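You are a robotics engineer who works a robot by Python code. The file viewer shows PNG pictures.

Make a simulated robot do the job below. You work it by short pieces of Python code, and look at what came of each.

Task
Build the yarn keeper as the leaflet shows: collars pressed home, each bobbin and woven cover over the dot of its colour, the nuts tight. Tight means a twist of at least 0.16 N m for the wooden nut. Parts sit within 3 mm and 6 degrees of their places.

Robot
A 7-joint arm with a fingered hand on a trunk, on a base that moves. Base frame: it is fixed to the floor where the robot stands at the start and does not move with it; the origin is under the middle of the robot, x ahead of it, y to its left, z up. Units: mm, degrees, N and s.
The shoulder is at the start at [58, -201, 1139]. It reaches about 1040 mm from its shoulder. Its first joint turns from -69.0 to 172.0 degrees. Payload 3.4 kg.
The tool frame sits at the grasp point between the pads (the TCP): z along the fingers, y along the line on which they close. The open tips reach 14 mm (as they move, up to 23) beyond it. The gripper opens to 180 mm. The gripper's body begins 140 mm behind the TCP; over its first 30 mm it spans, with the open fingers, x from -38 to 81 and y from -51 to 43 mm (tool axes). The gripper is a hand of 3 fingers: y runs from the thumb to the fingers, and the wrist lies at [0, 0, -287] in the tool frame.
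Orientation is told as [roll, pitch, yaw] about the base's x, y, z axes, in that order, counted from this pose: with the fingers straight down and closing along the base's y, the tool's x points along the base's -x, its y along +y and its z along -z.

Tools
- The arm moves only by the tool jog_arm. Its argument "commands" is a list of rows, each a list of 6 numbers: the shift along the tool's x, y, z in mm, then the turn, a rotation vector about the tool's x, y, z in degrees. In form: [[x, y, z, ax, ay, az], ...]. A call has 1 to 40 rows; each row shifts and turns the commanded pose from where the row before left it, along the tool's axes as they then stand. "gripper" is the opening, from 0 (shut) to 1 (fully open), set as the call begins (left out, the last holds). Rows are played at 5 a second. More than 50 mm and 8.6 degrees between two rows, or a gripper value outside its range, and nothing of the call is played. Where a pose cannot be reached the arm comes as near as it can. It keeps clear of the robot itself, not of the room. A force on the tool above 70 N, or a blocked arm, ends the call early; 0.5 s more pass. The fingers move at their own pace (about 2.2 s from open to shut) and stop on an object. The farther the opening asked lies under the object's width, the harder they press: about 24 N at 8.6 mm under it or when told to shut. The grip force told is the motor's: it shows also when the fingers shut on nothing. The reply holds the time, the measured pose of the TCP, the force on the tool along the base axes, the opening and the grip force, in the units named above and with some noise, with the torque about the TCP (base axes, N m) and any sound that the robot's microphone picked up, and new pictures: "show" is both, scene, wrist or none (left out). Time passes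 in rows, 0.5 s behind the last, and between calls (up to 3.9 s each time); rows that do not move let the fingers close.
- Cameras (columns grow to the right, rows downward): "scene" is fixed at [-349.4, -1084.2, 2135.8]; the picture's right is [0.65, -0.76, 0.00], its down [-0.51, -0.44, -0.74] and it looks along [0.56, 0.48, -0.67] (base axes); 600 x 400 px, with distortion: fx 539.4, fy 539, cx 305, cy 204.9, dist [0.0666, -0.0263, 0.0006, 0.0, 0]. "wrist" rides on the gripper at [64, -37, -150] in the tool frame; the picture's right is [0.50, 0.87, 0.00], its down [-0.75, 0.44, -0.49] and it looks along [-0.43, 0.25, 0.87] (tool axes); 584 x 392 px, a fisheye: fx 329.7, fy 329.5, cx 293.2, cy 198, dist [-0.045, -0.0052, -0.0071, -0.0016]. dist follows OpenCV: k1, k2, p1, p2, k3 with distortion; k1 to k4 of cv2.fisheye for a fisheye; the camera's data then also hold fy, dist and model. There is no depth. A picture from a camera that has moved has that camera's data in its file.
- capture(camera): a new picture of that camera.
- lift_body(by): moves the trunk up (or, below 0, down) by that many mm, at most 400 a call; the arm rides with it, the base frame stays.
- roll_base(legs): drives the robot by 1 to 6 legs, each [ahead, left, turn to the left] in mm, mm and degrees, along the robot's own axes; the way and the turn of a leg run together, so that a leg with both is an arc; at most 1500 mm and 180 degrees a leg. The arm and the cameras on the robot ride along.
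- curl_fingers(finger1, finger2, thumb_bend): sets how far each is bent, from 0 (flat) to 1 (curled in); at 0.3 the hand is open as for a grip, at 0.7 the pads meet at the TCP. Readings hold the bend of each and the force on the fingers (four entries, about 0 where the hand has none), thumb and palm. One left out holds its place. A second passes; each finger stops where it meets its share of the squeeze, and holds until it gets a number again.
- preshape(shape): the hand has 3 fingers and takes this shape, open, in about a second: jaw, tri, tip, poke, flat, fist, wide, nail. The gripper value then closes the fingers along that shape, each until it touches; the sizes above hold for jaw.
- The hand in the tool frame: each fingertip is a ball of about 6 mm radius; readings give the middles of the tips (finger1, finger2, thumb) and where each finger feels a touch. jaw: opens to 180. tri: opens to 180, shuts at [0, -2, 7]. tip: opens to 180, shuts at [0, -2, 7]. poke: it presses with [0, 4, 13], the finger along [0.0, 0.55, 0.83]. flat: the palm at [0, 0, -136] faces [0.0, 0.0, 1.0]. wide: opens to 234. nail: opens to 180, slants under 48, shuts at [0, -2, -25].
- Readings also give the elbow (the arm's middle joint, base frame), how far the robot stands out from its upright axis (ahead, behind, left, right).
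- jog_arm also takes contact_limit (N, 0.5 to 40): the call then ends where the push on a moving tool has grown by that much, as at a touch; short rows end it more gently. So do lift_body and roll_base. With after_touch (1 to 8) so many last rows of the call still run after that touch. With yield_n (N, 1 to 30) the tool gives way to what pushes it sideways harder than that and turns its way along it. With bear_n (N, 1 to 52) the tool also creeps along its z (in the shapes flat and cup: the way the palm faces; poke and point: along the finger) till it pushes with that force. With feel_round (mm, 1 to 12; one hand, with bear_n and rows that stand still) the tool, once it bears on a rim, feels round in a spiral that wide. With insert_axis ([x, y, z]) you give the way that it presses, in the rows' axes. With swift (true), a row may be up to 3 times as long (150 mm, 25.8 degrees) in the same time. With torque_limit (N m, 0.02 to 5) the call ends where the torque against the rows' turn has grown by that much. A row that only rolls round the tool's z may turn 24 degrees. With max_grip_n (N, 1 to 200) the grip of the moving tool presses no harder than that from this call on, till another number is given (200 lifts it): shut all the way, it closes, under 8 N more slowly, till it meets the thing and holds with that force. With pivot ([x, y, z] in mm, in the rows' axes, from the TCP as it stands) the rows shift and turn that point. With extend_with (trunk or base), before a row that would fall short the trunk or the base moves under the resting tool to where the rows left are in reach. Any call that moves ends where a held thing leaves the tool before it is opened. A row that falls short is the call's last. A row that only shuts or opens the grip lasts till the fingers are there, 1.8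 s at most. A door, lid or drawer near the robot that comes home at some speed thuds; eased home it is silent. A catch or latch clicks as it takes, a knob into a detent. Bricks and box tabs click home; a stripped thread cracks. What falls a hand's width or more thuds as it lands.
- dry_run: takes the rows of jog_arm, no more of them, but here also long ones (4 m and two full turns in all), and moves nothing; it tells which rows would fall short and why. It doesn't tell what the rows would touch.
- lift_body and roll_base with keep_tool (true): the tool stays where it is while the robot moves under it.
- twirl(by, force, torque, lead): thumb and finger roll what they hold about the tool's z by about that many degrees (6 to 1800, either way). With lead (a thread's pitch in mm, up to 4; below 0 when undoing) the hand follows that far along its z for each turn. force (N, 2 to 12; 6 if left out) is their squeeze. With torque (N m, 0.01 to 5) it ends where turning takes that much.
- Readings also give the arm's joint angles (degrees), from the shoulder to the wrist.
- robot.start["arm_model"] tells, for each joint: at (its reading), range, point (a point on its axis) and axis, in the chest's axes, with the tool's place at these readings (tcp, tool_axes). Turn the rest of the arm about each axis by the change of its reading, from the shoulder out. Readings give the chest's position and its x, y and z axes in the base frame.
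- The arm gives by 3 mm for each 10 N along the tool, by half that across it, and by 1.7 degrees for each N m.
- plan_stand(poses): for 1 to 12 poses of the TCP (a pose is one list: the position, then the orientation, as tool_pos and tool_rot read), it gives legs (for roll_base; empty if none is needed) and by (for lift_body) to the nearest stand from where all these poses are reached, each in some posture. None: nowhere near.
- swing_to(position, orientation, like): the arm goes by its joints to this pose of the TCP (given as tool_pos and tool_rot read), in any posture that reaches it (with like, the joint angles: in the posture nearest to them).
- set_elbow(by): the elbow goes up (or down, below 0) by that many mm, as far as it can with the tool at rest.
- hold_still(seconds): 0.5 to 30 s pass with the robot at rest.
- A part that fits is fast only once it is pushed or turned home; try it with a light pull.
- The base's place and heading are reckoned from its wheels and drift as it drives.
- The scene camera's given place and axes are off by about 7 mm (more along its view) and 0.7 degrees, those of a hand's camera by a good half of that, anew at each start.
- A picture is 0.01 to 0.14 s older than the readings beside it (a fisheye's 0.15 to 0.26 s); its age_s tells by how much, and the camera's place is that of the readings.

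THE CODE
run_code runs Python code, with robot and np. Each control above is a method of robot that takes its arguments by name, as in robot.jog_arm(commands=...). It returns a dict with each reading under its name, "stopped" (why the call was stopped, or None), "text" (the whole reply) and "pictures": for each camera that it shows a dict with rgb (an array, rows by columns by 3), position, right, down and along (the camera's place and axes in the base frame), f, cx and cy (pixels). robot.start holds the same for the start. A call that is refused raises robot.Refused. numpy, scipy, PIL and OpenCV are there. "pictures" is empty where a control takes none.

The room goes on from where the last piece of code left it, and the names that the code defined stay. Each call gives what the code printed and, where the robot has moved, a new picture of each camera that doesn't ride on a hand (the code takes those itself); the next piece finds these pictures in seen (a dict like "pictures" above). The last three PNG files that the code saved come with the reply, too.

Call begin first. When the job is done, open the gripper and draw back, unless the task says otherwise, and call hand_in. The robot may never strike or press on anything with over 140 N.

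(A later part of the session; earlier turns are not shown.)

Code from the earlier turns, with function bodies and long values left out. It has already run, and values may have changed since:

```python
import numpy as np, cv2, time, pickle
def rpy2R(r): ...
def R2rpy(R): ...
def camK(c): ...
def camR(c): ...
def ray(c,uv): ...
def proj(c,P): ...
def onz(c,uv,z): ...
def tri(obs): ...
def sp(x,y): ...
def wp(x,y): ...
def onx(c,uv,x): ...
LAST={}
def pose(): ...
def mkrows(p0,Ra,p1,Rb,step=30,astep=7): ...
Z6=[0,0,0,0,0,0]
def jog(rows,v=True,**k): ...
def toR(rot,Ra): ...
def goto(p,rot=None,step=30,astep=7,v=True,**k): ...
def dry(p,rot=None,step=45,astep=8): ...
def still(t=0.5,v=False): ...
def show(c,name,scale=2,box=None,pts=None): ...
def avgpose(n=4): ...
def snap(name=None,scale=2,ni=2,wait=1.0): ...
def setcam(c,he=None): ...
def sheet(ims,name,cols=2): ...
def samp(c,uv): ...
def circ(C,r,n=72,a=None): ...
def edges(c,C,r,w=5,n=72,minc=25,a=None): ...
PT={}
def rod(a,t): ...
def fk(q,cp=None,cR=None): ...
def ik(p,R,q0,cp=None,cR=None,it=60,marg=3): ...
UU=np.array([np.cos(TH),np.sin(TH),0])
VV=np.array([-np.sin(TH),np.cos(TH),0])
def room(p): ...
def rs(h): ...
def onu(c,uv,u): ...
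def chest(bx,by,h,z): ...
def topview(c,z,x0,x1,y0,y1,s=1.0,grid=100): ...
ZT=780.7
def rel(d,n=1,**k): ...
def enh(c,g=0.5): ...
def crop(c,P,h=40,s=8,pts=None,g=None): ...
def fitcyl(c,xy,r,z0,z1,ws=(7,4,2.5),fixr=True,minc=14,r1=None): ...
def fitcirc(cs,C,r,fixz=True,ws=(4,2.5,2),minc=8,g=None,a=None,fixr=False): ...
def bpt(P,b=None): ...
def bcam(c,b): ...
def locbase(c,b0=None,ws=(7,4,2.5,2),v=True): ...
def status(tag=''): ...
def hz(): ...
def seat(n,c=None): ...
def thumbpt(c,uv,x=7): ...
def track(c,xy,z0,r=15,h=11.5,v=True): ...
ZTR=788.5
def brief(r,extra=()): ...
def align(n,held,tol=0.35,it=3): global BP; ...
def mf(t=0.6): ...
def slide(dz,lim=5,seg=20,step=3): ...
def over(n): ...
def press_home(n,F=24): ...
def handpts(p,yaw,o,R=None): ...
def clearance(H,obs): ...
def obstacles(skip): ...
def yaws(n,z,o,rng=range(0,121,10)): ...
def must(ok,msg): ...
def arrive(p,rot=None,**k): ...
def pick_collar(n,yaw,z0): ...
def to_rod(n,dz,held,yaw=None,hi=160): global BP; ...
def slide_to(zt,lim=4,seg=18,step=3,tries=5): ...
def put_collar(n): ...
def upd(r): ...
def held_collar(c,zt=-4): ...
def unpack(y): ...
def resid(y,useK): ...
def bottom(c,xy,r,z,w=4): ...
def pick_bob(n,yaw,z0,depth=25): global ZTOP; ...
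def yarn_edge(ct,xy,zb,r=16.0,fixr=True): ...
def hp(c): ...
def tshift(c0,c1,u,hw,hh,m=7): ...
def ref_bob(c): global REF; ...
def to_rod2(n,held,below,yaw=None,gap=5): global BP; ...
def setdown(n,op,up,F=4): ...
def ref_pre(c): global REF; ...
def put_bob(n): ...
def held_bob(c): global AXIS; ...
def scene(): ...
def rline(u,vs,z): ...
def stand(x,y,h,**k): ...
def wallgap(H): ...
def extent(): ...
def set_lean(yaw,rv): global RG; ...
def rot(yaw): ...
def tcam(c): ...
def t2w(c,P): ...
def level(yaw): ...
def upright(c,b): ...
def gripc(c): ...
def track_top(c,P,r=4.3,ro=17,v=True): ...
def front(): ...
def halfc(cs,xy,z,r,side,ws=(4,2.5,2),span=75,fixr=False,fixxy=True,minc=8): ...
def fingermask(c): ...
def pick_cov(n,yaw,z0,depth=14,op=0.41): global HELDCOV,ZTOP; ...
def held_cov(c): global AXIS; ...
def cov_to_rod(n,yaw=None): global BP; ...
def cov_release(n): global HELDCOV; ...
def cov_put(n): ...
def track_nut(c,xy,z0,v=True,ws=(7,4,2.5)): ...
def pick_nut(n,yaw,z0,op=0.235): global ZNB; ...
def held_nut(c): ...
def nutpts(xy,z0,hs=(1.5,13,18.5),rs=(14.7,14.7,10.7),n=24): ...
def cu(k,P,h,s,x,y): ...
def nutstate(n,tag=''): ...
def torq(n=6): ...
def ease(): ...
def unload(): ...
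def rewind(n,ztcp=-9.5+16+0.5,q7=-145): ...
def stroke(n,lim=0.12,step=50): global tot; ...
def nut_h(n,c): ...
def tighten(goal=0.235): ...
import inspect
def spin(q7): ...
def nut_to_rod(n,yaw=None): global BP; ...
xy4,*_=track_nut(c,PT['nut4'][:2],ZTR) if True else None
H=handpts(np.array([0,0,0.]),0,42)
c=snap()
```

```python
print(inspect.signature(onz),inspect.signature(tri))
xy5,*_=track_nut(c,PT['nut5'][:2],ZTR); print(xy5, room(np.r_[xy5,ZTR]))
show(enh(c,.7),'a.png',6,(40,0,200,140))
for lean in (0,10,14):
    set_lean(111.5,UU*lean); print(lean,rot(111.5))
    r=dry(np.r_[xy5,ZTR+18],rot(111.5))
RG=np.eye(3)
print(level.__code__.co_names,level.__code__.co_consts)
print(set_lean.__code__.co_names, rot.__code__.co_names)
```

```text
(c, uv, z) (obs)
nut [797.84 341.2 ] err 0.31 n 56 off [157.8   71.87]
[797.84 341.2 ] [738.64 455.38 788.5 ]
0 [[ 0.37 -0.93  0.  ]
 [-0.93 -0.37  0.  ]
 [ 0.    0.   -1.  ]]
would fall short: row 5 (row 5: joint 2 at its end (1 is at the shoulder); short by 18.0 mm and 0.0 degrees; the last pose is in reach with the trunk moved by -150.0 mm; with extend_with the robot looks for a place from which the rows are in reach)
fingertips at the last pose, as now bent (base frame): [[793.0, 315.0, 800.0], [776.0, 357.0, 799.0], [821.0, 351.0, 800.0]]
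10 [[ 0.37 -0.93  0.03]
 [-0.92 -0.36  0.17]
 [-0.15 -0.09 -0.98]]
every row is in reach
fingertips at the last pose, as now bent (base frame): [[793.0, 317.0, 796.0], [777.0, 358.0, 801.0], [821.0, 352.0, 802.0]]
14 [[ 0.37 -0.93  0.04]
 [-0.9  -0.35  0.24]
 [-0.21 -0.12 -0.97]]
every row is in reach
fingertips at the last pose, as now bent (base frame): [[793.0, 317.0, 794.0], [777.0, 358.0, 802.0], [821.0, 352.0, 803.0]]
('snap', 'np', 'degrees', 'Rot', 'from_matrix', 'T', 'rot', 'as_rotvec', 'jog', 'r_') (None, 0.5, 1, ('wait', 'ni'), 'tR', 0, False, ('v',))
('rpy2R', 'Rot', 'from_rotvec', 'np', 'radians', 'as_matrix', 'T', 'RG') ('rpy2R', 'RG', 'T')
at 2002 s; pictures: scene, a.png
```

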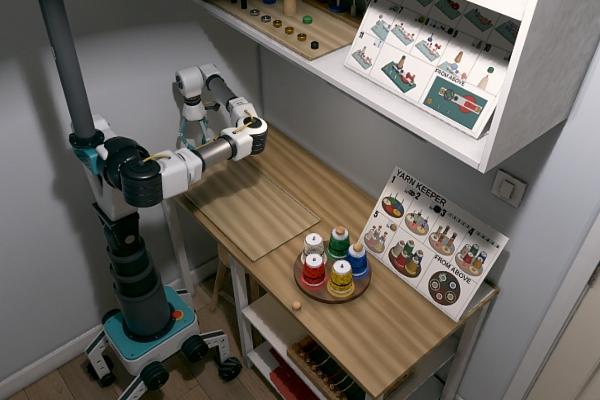

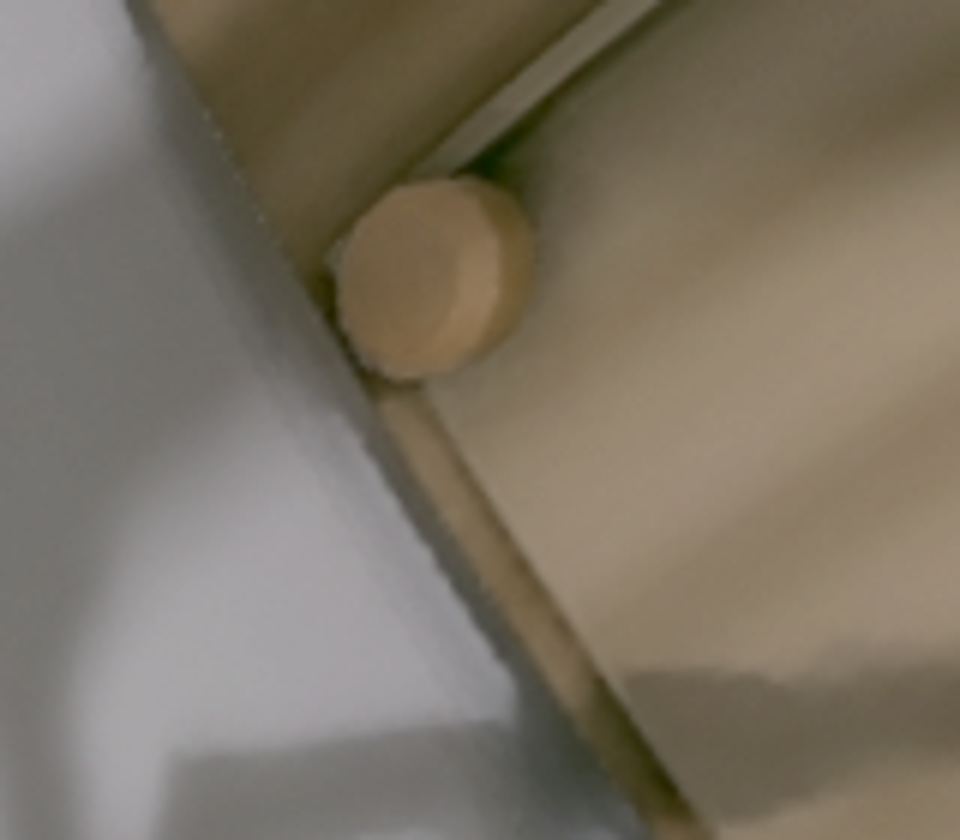

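```python
def rm(uv,z): return np.round(room(onz(c,np.array(uv,float),z)),1)
f=lambda x,y:(40+x/6-0.5,y/6-0.5)
print('table edge',rm(f(130,10),ZT),rm(f(370,400),ZT),rm(f(645,835),ZT))
print('rim top left',rm(f(420,385),ZTR+4.5),rm(f(715,835),ZTR+4.5))
print('back rim inner foot',rm(f(690,0),ZTR),rm(f(560,105),ZTR),'top',rm(f(655,0),ZTR+4.5),rm(f(605,0),ZTR+4.5))
show(enh(c,.7),'a.png',6,(320,230,460,392))
```

```text
table edge [834.8 489.6 780.7] [736.  485.9 780.7] [648.1 487.9 780.7]
rim top left [728.1 469.7 793. ] [641.9 470.3 793. ]
back rim inner foot [749.2 403.8 788.5] [749.5 428.6 788.5] top [751.3 406.6 793. ] [756.9 412.7 793. ]
at 2002 s; pictures: a.png
```

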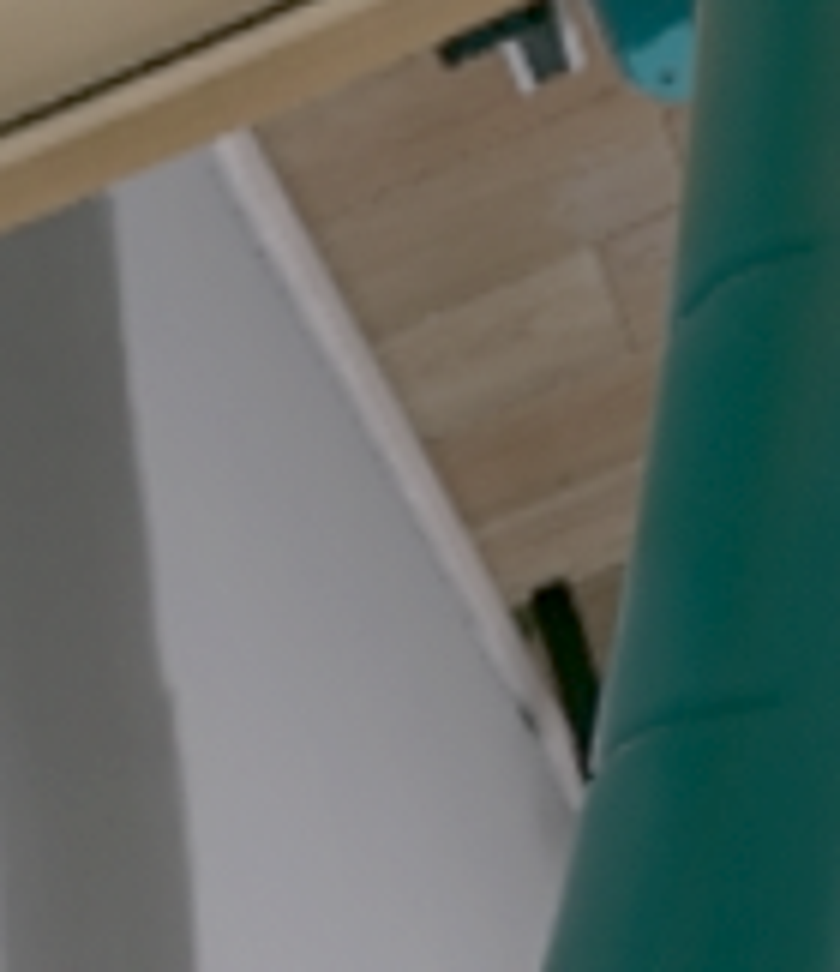

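```python
f=lambda x,y:(320+x/6-0.5,230+y/6-0.5)
print('skirting foot',rm(f(250,130),0),rm(f(490,570),0))
for z in (60,80,100): print('skirting top',z,rm(f(212,145),z),rm(f(450,590),z))
print(room(c['position']))
```

```text
skirting foot [-207.9  503.5    0. ] [-802.3  506.1    0. ]
skirting top 60 [-157.2  519.9   60. ] [-724.6  533.7   60. ]
skirting top 80 [-140.9  515.9   80. ] [-696.8  529.5   80. ]
skirting top 100 [-124.5  511.9  100. ] [-669.   525.2  100. ]
[ 655.9   321.17 1054.14]
at 2002 s; pictures: none, as the robot has not moved
```

```python
RG=np.eye(3)
pick_nut('nut4',111.5,ZTR)
print(LAST['joint angles'],LAST['stands out'],LAST['tool_pos'],LAST['fingertips'])
```

```text
front (698, 460)
nut [640.73 323.59] err 0.18 n 56 off [-0.48  0.94]
nut [641.33 323.22] err 0.34 n 56 off [ 0.19 -0.3 ]
t 2014.8 pos [640.6, 323.6, 803.0] rot [0.3, -0.3, 111.6] F [0.4, 0.1, 0.2] T [0.0, 0.03, -0.01] open 43.0 gf 0.0 | stop: stopped in row 9: the force on the tool changed by as much as was asked; the commanded pose now lies on the row's line, as far along as the tool got
nut [641.44 322.73] err 0.18 n 54 off [ 0.02 -0.35]
None
t 2020.2 pos [641.5, 322.3, 805.8] rot [0.3, -0.3, 111.6] F [0.2, 0.4, -0.5] T [0.0, -0.02, -0.01] open 26.2 gf 14.0 | stop: None
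[[13.7, 6.8, 6.4], [-11.3, 6.9, 6.6], [-0.8, -14.3, 6.1]]
  held nut [ 0.33 -0.23] top [0.52 0.09] 0.11 0.15 57
[81.6, -9.3, -87.1, 72.5, -102.6, 90.9, 51.3] [536.0, 286.0, 292.0, 269.0] [640.2, 322.6, 835.0] [[16.5, 9.0, 5.9], [-15.0, 8.9, 7.3], [0.1, -18.4, 5.3]]
at 2023 s; pictures: scene, a.png, b.png
```

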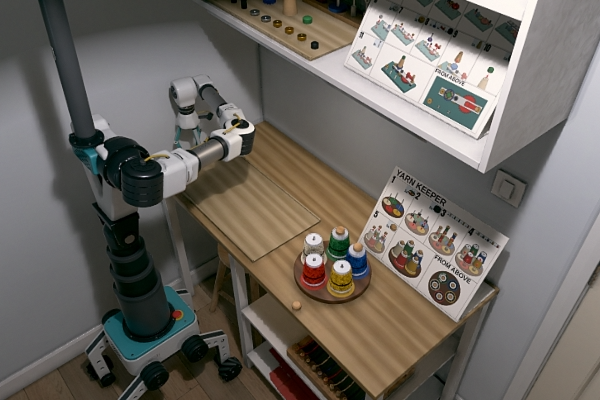

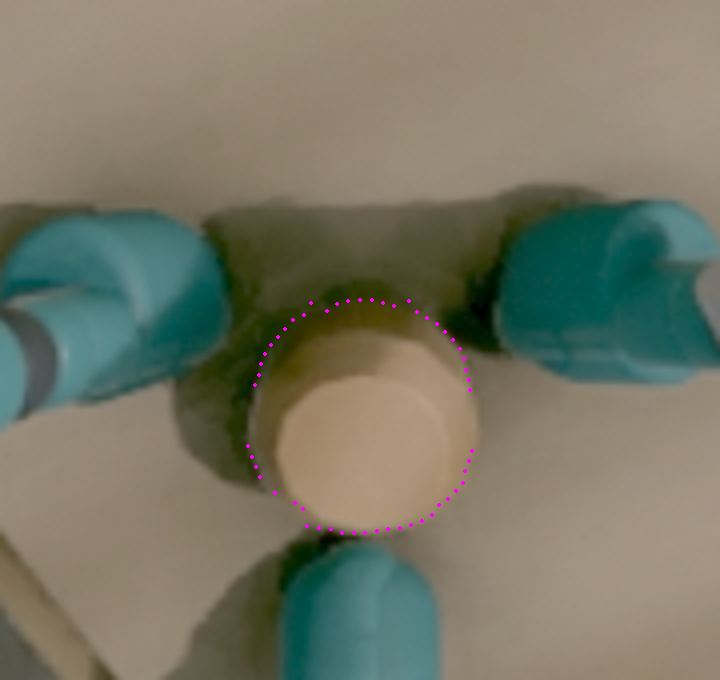

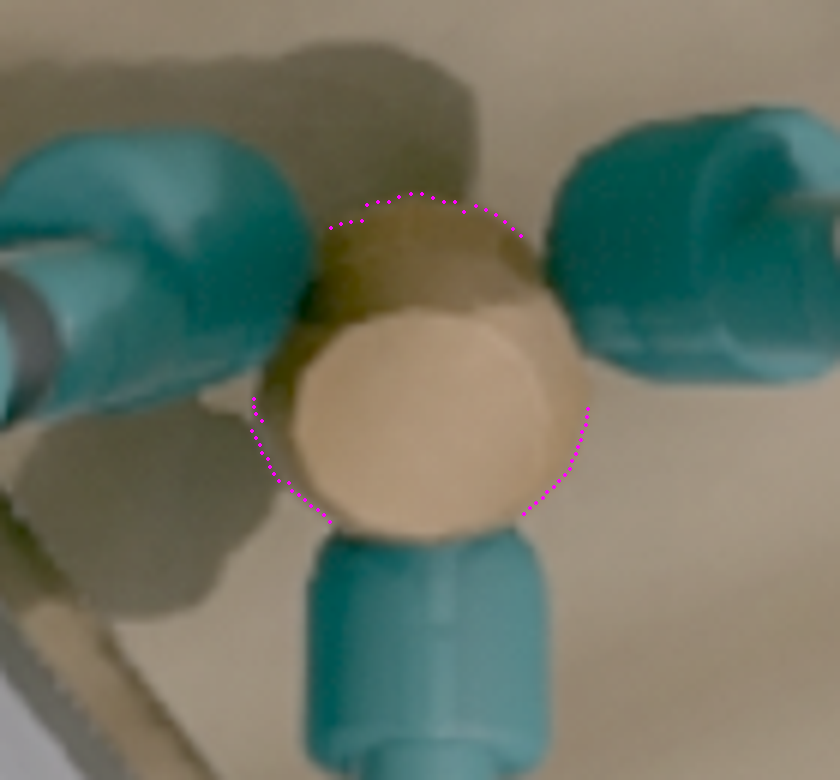

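```python
arrive([640,290,900],rot(111.5)); arrive([660,100,960],rot(90)); arrive([640,-250,970],rot(60)); arrive([580,-440,970],rot(40))
print(LAST['joint angles'])
err=nut_to_rod('yellow'); print(err, LAST['joint angles'])
```

```text
[87.2, 80.8, -73.6, 86.9, -91.7, 99.9, 47.4]
-139.3 [77.2, 89.2, -64.4, 86.3, -91.6, 99.1, -142.3]
base [-1.08 -2.3   0.37  0.01 -0.02 -0.28] inl 140 / 154 med 0.12
  held nut [ 0.59 -1.97] top [ 1.13 -1.55] 0.33 0.13 58
base [-0.84 -2.12  0.59  0.08 -0.07 -0.22] inl 126 / 136 med 0.11
  held nut [ 0.48 -1.95] top [ 1.08 -1.7 ] 0.3 0.15 58
  rod tip - part [ 0.47 -0.35 -4.63] TCP over tip 21.1
  held nut [ 0.5  -1.99] top [ 1.22 -1.74] 0.31 0.14 58
  rod tip - part [ 0.71  0.12 -4.75] TCP over tip 21.3
  held nut [ 0.29 -2.15] top [ 0.92 -1.95] 0.29 0.14 56
  rod tip - part [-0.78 -0.2  -5.01] TCP over tip 21.5
  held nut [ 0.37 -2.02] top [ 1.12 -1.85] 0.36 0.14 56
  rod tip - part [-0.74 -0.04 -4.74] TCP over tip 21.2
0.7370414273716845 [73.1, 89.6, -65.9, 86.6, -91.2, 93.6, -142.2]
at 2051 s; pictures: scene, a.png, b.png
```

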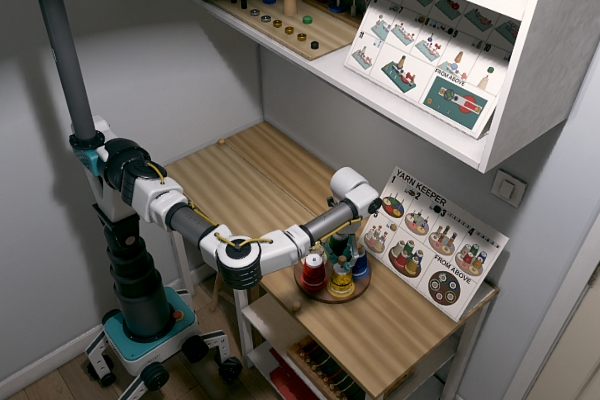

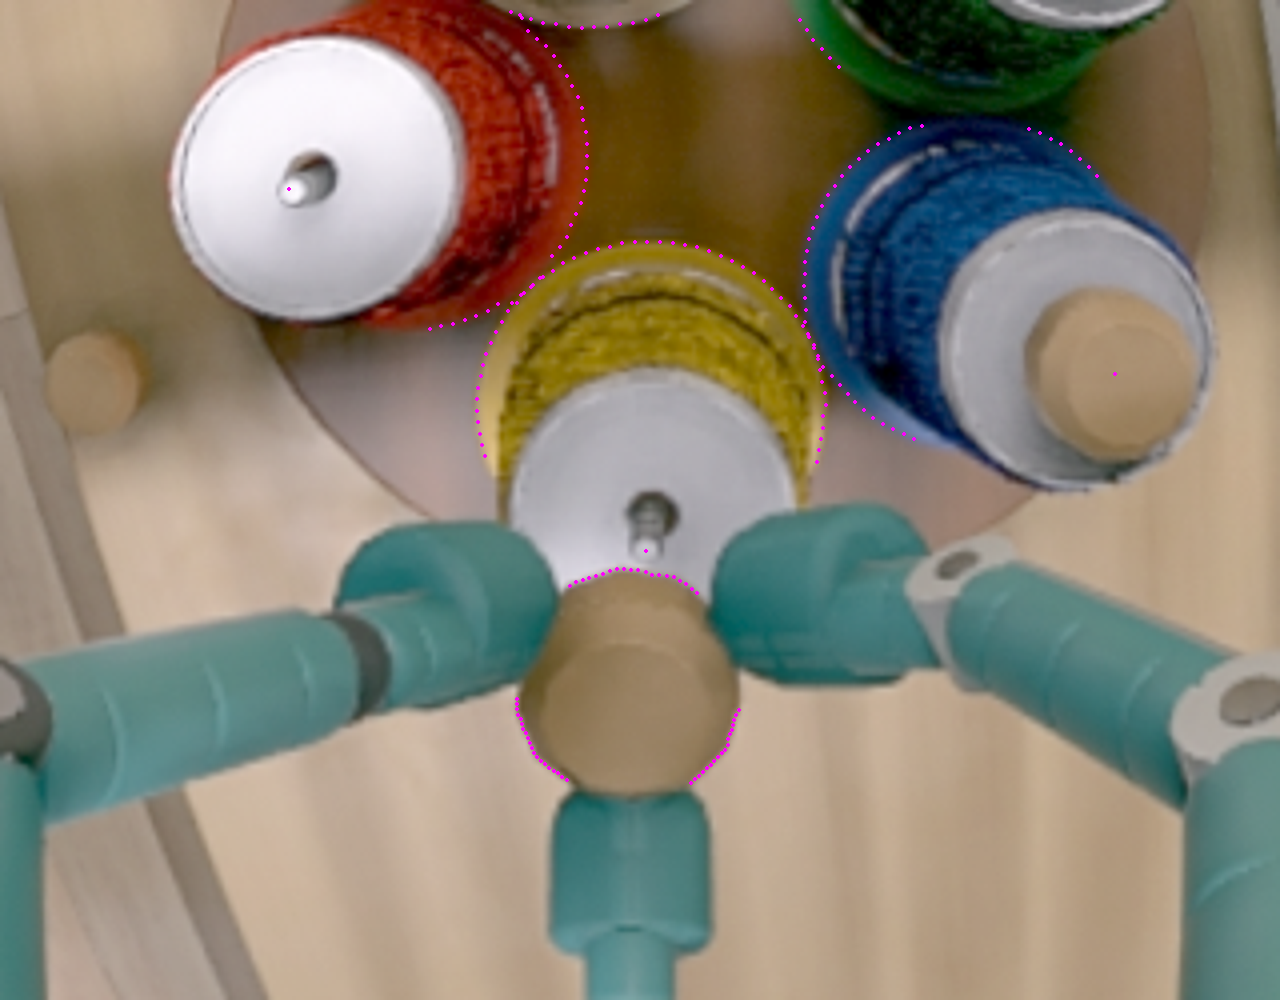

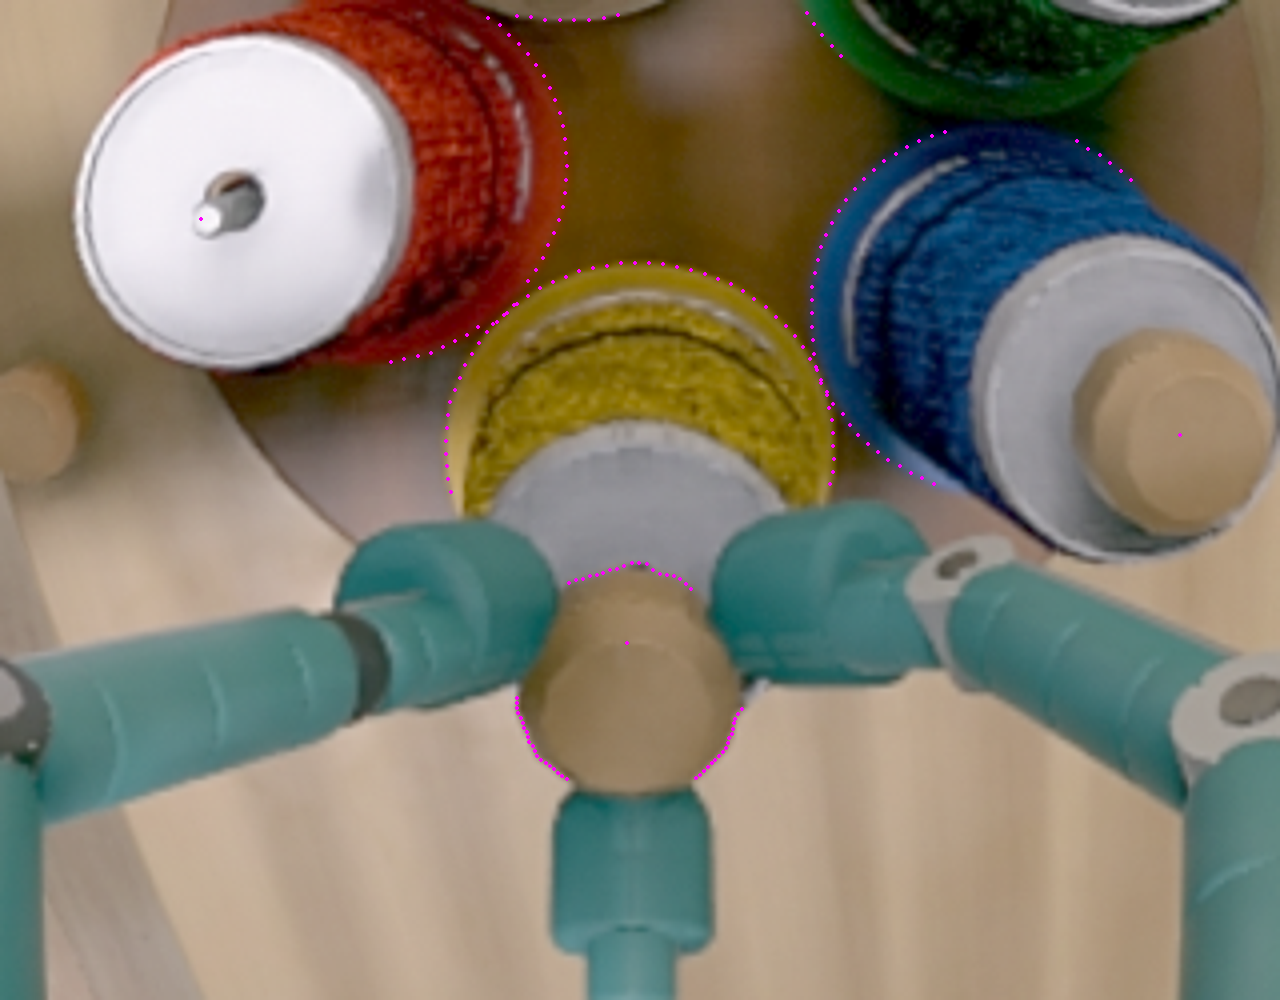

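```python
c,b,E,h,err=align('yellow',held_nut,tol=.45,it=3); print(err)
r=rel([0,0,-18],18,contact_limit=2)
c,d=nutstate('yellow'); show(enh(c,.6),'b.png',5,(200,80,380,240))
print(LAST['fingertips'],LAST['touch'],LAST['joint angles'])
```

```text
base [-0.69 -3.22  1.11  0.05 -0.01 -0.18] inl 130 / 139 med 0.1
  held nut [ 0.69 -1.99] top [ 1.21 -1.78] 0.27 0.15 57
  rod tip - part [ 0.78  0.02 -5.41] TCP over tip 21.9
  held nut [ 0.45 -1.97] top [ 0.99 -1.5 ] 0.3 0.14 57
  rod tip - part [ 0.08  0.1  -4.98] TCP over tip 21.5
0.13181221970376997
t 2058.3 pos [523.3, -498.2, 915.9] rot [0.2, -0.4, -139.3] F [0.1, -0.1, -0.1] T [-0.06, -0.03, -0.01] open 27.5 gf 13.6 | stop: stopped in row 17: the force on the tool changed by as much as was asked; the commanded pose now lies on the row's line, as far along as the tool got
  held nut [ 0.63 -1.79] top [ 0.8  -1.48] 0.32 0.23 55
 nut bottom - rod tip [ -0.36  -0.52 -10.27] F [ 0.92  0.12 -1.13] T [-0.02, -0.03, 0.03] q7 -142.2 b [-0.37 -1.81 -0.25]
[[16.0, 6.2, 6.2], [-14.9, 6.8, 7.0], [1.0, -19.0, 5.5]] [[13.1, 4.7, 5.5], [-12.6, 4.8, 6.8], [-0.2, -16.6, 6.1]] [71.5, 89.7, -66.6, 86.8, -91.0, 91.2, -142.2]
at 2059 s; pictures: scene, b.png
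```

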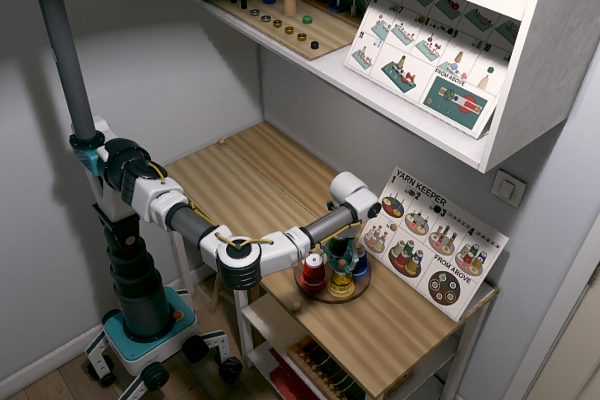

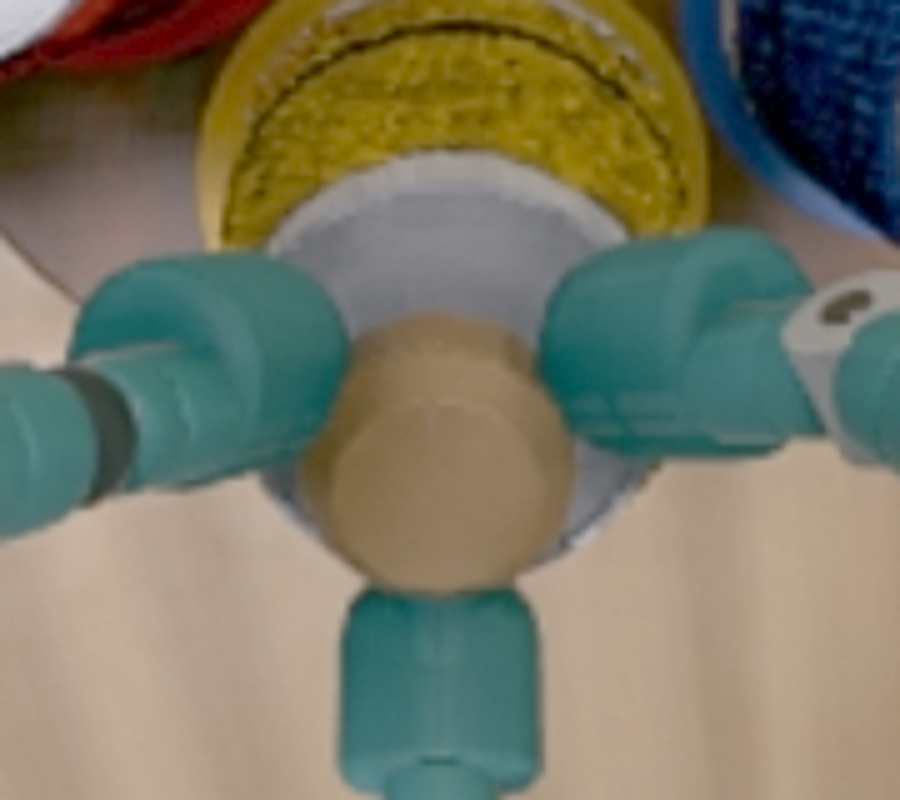

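```python
tot=0
r=jog([Z6]*5,bear_n=3)
for i in range(2):
    rewind('yellow',ztcp=6.8,q7=-146)
    t=stroke('yellow',step=45)
    if t: break
print(t,tot,LAST['joint angles'])
c,d=nutstate('yellow'); show(enh(c,.6),'a.png',5,(200,80,380,240))
```

```text
t 2060.5 pos [523.5, -497.8, 916.0] rot [0.2, -0.4, -139.3] F [-0.8, -0.6, 3.4] T [0.0, -0.01, 0.02] open 28.1 gf 14.0 | stop: None
  regrip [-0.09 -0.09  0.16] 26.1 [-0.35  1.47 -0.11] [[11.7, 8.6, 4.6], [-12.8, 6.8, 6.9], [-0.4, -14.2, 6.0]]
  turned 45 z 915.5 F [0.9, -0.44, 3.64] T [-0.03  0.01  0.03] None []
  turned 89 z 916.1 F [-2.11, -0.99, 1.9] T [0.02 0.03 0.04] None []
  turned 134 z 914.8 F [-1.54, 1.25, 1.74] T [ 0.02 -0.02  0.03] None []
  turned 179 z 914.4 F [-2.19, 0.38, 3.29] T [ 0.01 -0.01  0.02] None []
  turned 224 z 915.0 F [1.08, -0.01, 3.62] T [-0.   -0.02  0.03] None []
  turned 269 z 914.9 F [0.34, 1.34, 3.71] T [-0.04 -0.03 -0.  ] None []
  turned 308 z 914.9 F [0.53, 1.03, 1.57] T [-0.01 -0.02  0.03] None []
  regrip [-0.11  0.01 -0.05] 26.7 [ 1.32 -0.46  0.16] [[12.7, 6.2, 7.3], [-11.9, 6.0, 7.9], [-0.2, -14.5, 6.5]]
  turned 352 z 916.1 F [-1.15, -1.77, 2.42] T [-0.02 -0.    0.04] None []
  turned 398 z 916.4 F [-1.59, -2.07, 3.81] T [-0.02  0.02  0.03] None []
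  turned 442 z 915.5 F [-3.61, 1.27, 4.17] T [-0.    0.03  0.03] None []
  turned 487 z 914.4 F [-1.44, 2.57, 3.52] T [0.01 0.02 0.02] None []
  turned 532 z 914.8 F [1.19, 2.43, 2.88] T [0.02 0.   0.02] None []
  turned 577 z 915.0 F [3.36, 0.95, 3.32] T [ 0.05 -0.    0.02] None []
  turned 615 z 913.6 F [3.11, 0.04, 3.0] T [ 0.02 -0.05  0.04] None []
False 615.0999999999999 [45.7, 89.8, -41.2, 86.8, -90.5, 90.6, 162.2]
  held nut [ 1.19 -0.92] top [ 1.68 -0.87] 0.27 0.26 50
 nut bottom - rod tip [  0.03   0.81 -11.27] F [2.68 0.2  3.33] T [0.03, -0.02, 0.01] q7 162.2 b [ 0.3  -3.15 -0.32]
at 2155 s; pictures: scene, b.png, a.png
```

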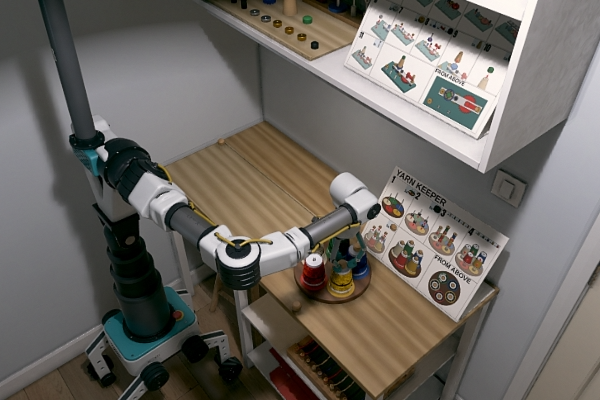

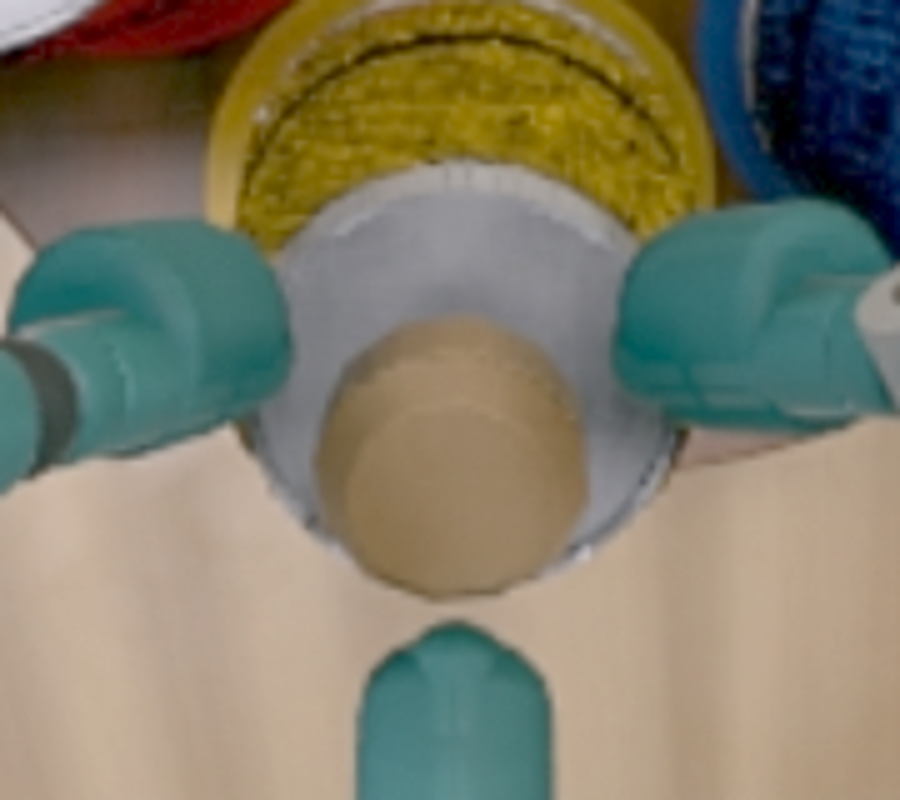

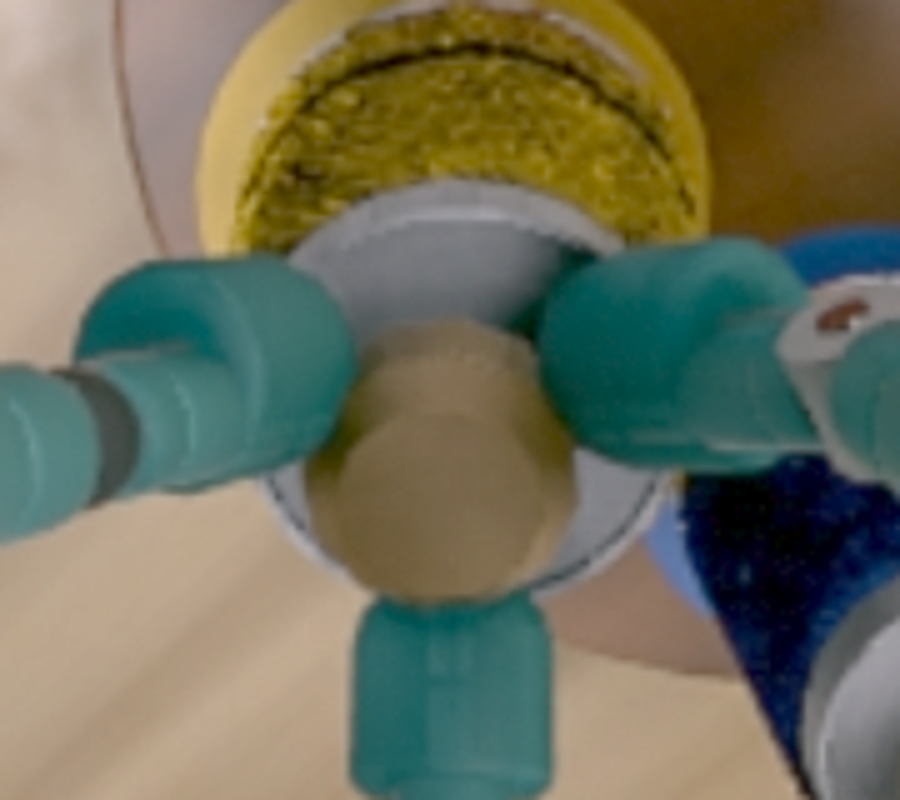

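```python
for i in range(4):
    rewind('yellow',ztcp=6.5,q7=-146)
    t=stroke('yellow',step=45)
    if t: break
print(t,tot,LAST['joint angles'])
if t and tot>1300 and LAST['joint angles'][-1]<155:
    ease(); T=tighten(); print(T)
c,d=nutstate('yellow'); show(enh(c,.6),'a.png',5,(200,80,380,240))
```

```text
regrip [-0.35 -0.13 -0.73] 24.3 [-0.55 -0.51  0.1 ] [[11.7, 6.6, 5.8], [-12.8, 6.9, 7.4], [-0.4, -14.8, 6.3]]
  turned 660 z 916.7 F [0.26, 0.4, 1.94] T [-0.04 -0.02 -0.01] None []
  turned 704 z 916.1 F [0.43, 1.79, 3.38] T [-0.01  0.02  0.03] None []
  turned 750 z 915.1 F [1.31, -0.1, 3.53] T [-0.01  0.    0.03] None []
  turned 794 z 915.8 F [2.45, -1.57, 2.27] T [ 0.03 -0.03  0.02] None []
  turned 839 z 915.0 F [0.44, -2.61, 2.32] T [-0.01 -0.01  0.04] None []
  turned 884 z 915.5 F [-0.79, -2.93, 4.17] T [-0.02 -0.02  0.01] None []
  turned 923 z 915.5 F [-2.65, -1.25, 2.68] T [-0.01  0.01  0.03] None []
  regrip [0.74 0.98 0.87] 26.5 [-1.24  0.11 -0.1 ] [[13.5, 7.4, 6.0], [-11.6, 8.9, 5.6], [0.9, -15.2, 6.3]]
  turned 967 z 915.7 F [2.14, 0.99, 2.06] T [-0.03  0.    0.01] None []
  turned 1012 z 914.3 F [1.08, -1.35, 3.32] T [-0.01  0.02  0.04] None []
  turned 1057 z 914.5 F [-0.08, -2.99, 3.34] T [-0.01 -0.    0.04] None []
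  turned 1102 z 915.5 F [-2.66, -3.72, 2.22] T [-0.02  0.    0.06] None []
  turned 1147 z 915.4 F [-2.62, -0.59, 2.04] T [0.03 0.01 0.01] None []
  turned 1192 z 913.9 F [-2.64, 1.78, 3.52] T [0.02 0.01 0.04] None []
  turned 1230 z 914.1 F [-2.18, 2.7, 3.88] T [0.01 0.01 0.03] None []
  regrip [-0.45 -0.02  0.01] 23.8 [-0.51  0.9   0.07] [[12.4, 7.7, 7.4], [-12.8, 6.5, 6.4], [-0.7, -15.3, 6.5]]
  turned 1274 z 915.5 F [0.12, 1.85, 2.99] T [-0.01  0.02  0.03] None []
  turned 1319 z 915.3 F [0.4, -0.04, 2.16] T [-0.03  0.03  0.03] None []
  turned 1364 z 915.1 F [-0.72, -1.46, 2.91] T [-0.    0.01  0.01] None []
  turned 1409 z 913.9 F [-1.86, -0.6, 3.21] T [0.01 0.03 0.02] None []
  turned 1453 z 914.0 F [2.15, 3.82, 1.23] T [-0.03 -0.01  0.05] None []
  turned 1471 z 914.0 F [0.19, 2.87, 1.92] T [0.   0.02 0.12] stopped in row 5: the torque grew by the amount asked; the commanded pose is now the measured one []
True 1470.8000000000004 [28.8, 88.7, -23.3, 86.5, -91.8, 91.9, 95.7]
  twist [-0.03 -0.03  0.2 ] F [0.37, 0.11, 1.01]
  +2 deg: twist [-0.01 -0.01  0.2 ] yaw -18.6 F [-0.02, 1.24, 1.13] []
  +2 deg: twist [ 0.02 -0.    0.19] yaw -20.6 F [-0.34, 1.01, 1.06] []
  +2 deg: twist [-0.01 -0.03  0.24] yaw -22.4 F [1.38, -0.27, 0.37] []
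0.23875
  held nut [-0.25  1.03] top [-1.96  1.73] 0.23 0.28 38
 nut bottom - rod tip [  4.04   4.11 -12.62] F [ 1.19 -0.15  0.05] T [-0.07, -0.04, 0.23] q7 101.1 b [-2.18 -4.05 -1.11]
at 2322 s; pictures: scene, b.png, a.png
```

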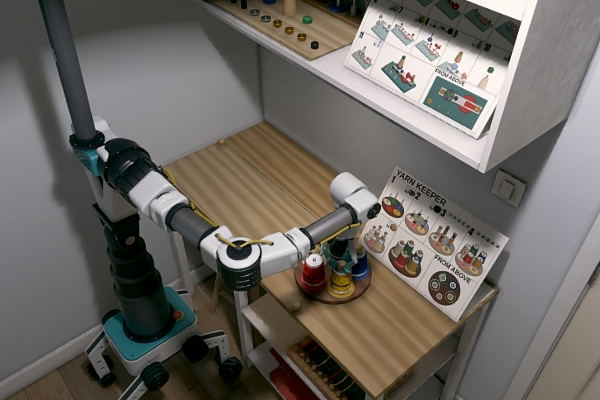

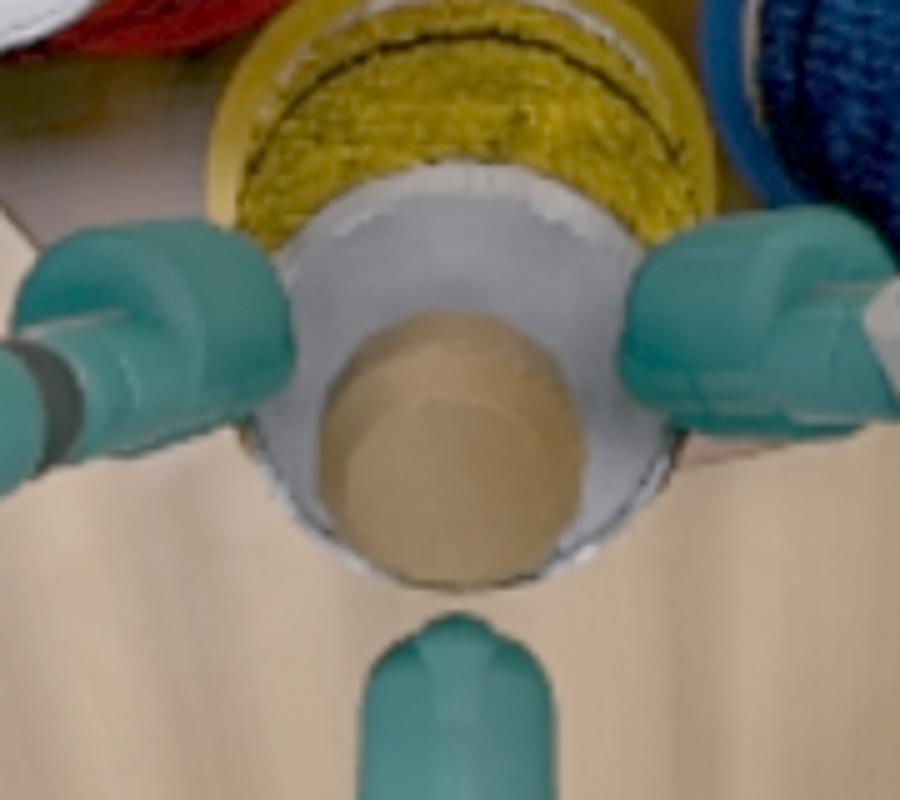

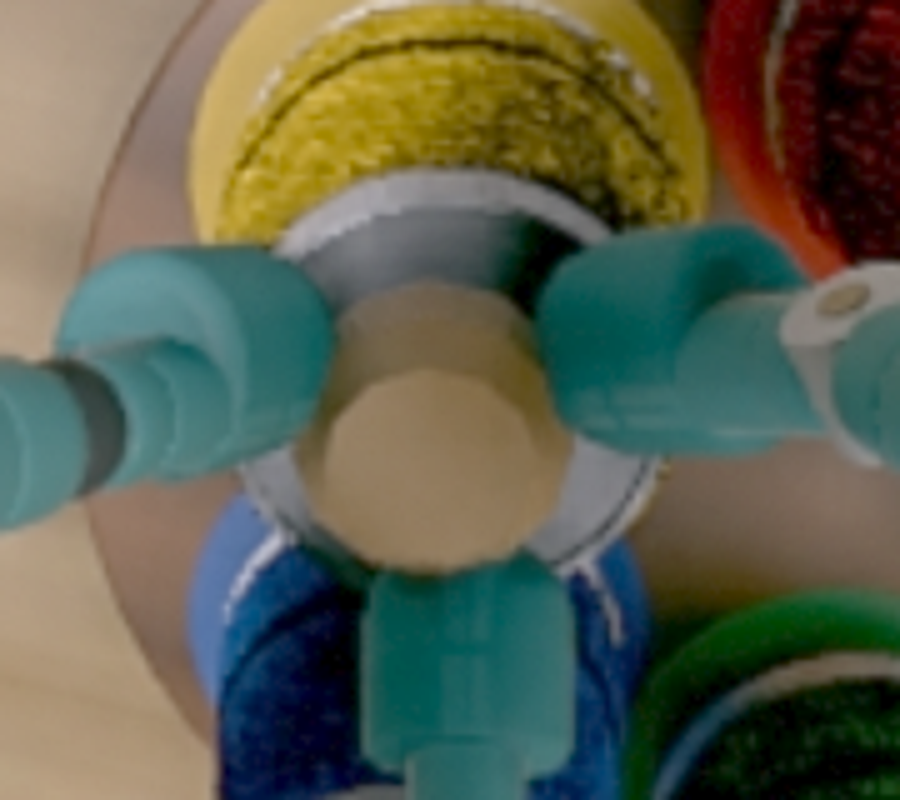

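```python
r=jog([Z6]*5,gripper=0.22); r=rel([0,0,58],4)
c=snap(); b,E=locbase(c,ws=(7,4,2.5,2)); BP=b.copy(); BP[3:5]=0
print(nut_h('yellow',c))
arrive(pose()[0],rot(39)); c=snap()
xy1,*_=track_nut(c,PT['nut1'][:2],ZT); print(xy1,room(np.r_[xy1,ZT]))
show(enh(c,.7),'a.png',2,None,proj(c,[np.r_[xy1,ZT+20]]))
yaws('nut1',ZT+16,42,range(0,121,10))
r=dry(np.r_[xy1,960],rot(39)); r=dry(np.r_[xy1,ZT+16],rot(39)); print(LAST['joint angles'],LAST['elbow'])
```

```text
t 2324.2 pos [525.8, -495.3, 914.2] rot [-0.1, 0.1, -22.8] F [0.5, -0.5, 0.7] T [-0.02, -0.03, -0.01] open 39.0 gf 0.1 | stop: None
t 2325.6 pos [524.4, -494.6, 970.3] rot [-0.1, 0.1, -22.8] F [0.8, 0.4, 0.0] T [-0.03, 0.01, 0.01] open 39.0 gf 0.0 | stop: None
base [-0.86 -4.37 -0.45  0.31 -0.22 -1.16] inl 149 / 162 med 0.11
(np.float64(92.87), 0.18)
nut [ 381.99 -430.21] err 0.61 n 52 off [-142.95   64.39]
[ 381.99 -430.21] [ 441.38 -369.02  780.7 ]
nut1 [(0, 36, 'rodred'), (10, 45, 'rodred'), (20, 56, 'rodred'), (30, 65, 'rodred'), (40, 65, 'rodred'), (50, 65, 'rodred'), (60, 54, 'rodred'), (70, 44, 'rodred'), (80, 34, 'rodred'), (90, 28, 'rodred'), (100, 26, 'rodred'), (110, 29, 'rodred'), (120, 36, 'rodred')]
every row is in reach
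fingertips at the last pose, as now bent (base frame): [[357.0, -434.0, 953.0], [392.0, -406.0, 953.0], [399.0, -450.0, 953.0]]
every row is in reach
fingertips at the last pose, as now bent (base frame): [[357.0, -434.0, 790.0], [392.0, -405.0, 790.0], [399.0, -450.0, 790.0]]
[34.9, 87.1, -19.1, 86.3, -93.9, 101.9, 39.8] [174.7, -450.4, 1193.4]
at 2330 s; pictures: scene, a.png
```

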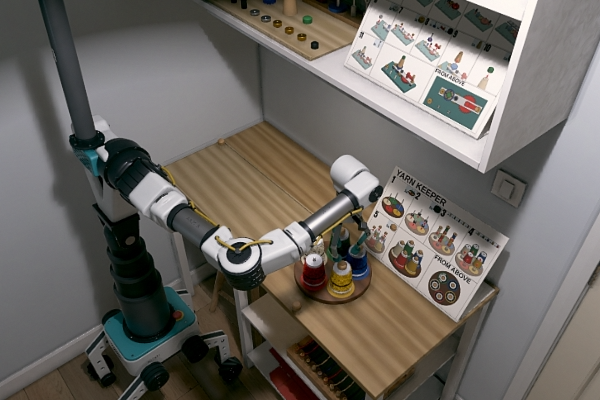

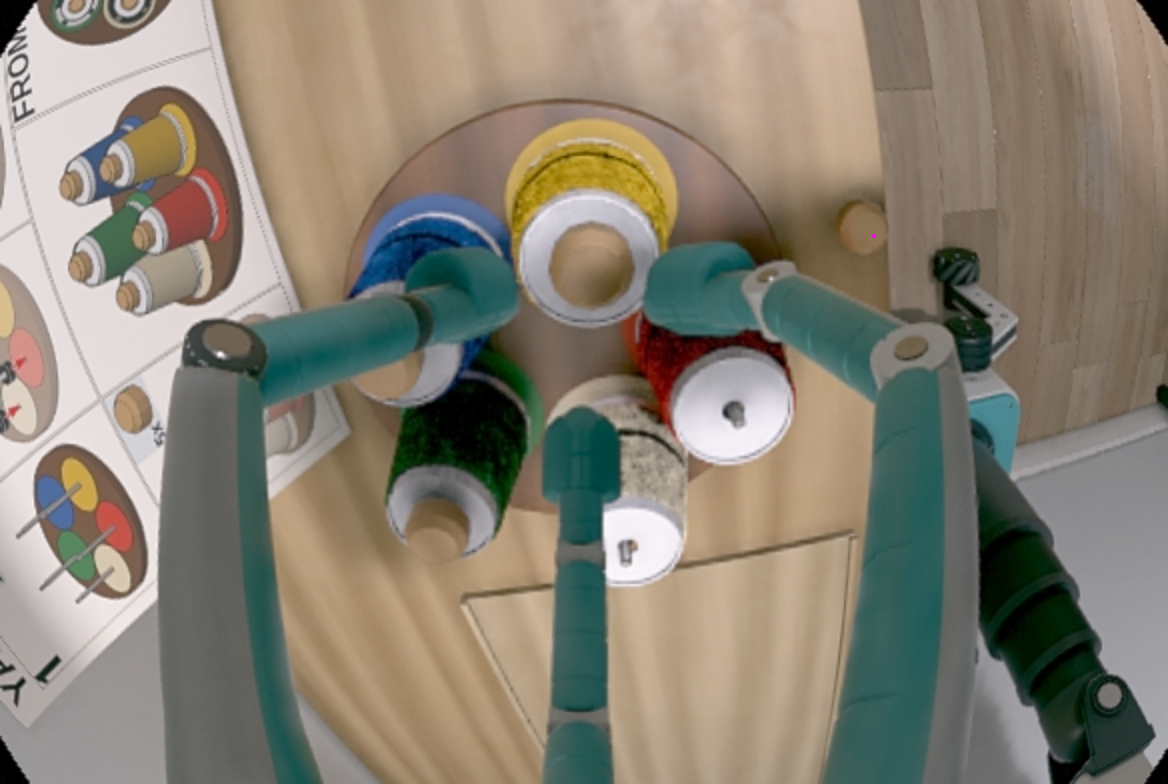

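```python
PT['nut1'][:2]=xy1
arrive(np.r_[xy1,968],rot(39)); print(LAST['joint angles'],LAST['elbow'])
arrive(np.r_[xy1,900],rot(39)); print(LAST['joint angles'],LAST['elbow'],LAST['stands out'])
c=snap(); xy1,*_=track_nut(c,xy1,ZT); PT['nut1'][:2]=xy1
show(enh(c,.7),'a.png',2,None,proj(c,[np.r_[xy1,ZT+20]]))
```

```text
[43.2, 122.4, -53.6, 113.5, -70.9, 72.5, 39.4] [38.3, -384.7, 1355.4]
[41.2, 118.5, -60.3, 113.6, -75.7, 64.4, 40.7] [56.5, -403.5, 1338.9] [343.0, 285.0, 264.0, 657.0]
nut [ 381.58 -434.63] err 1.01 n 53 off [-0.84 -4.87]
at 2334 s; pictures: scene, a.png
```

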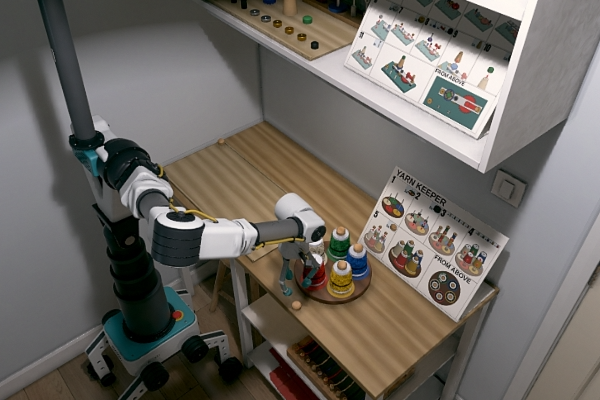

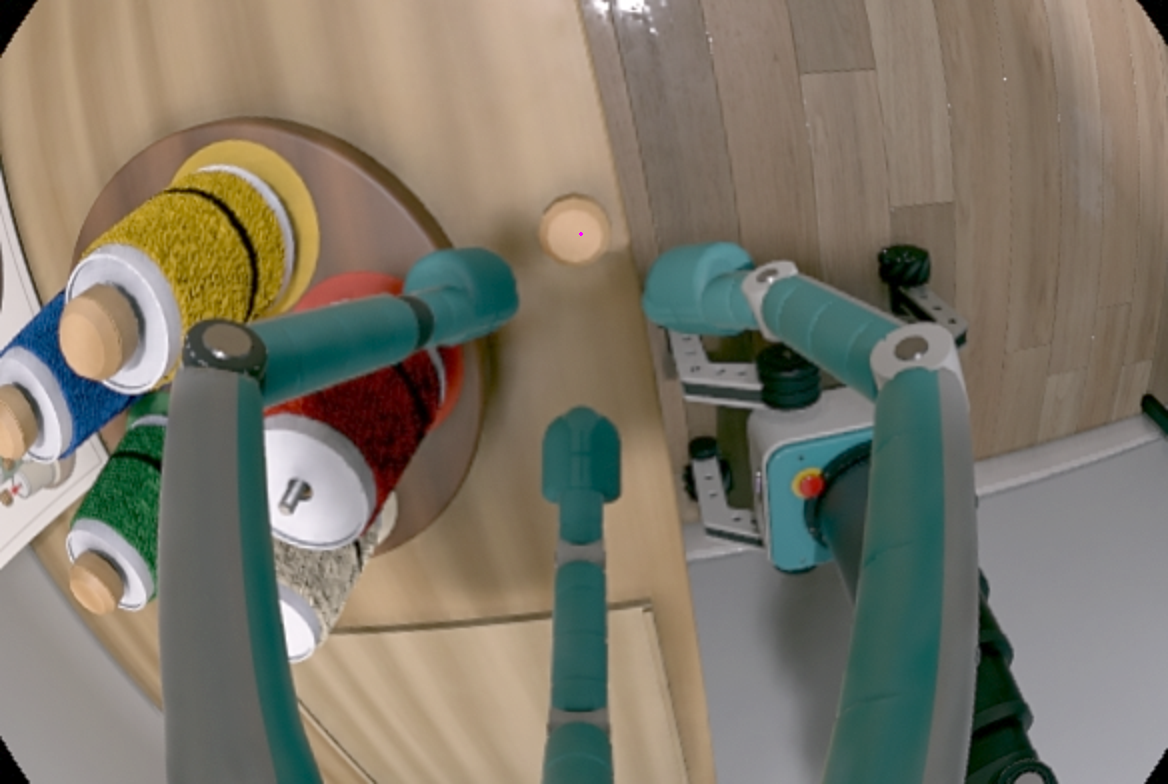

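```python
g=onz(c,np.array([286.8,113.8]),ZT+20); print(g)
res=track_nut(c,g[:2],ZT,ws=(3,2.5,2)); print(len(res))
xy1=res[0]; E=[r for r in res[1:] if hasattr(r,'shape') and r.ndim==2][0]
show(enh(c,.7),'a.png',10,(255,80,325,150),np.vstack([E,proj(c,[np.r_[xy1,ZT+20]])]))
```

```text
[ 383.41 -437.75  800.7 ]
nut [ 384.29 -434.98] err 0.3 n 55 off [ 1.88 -5.22]
4
at 2334 s; pictures: a.png
```

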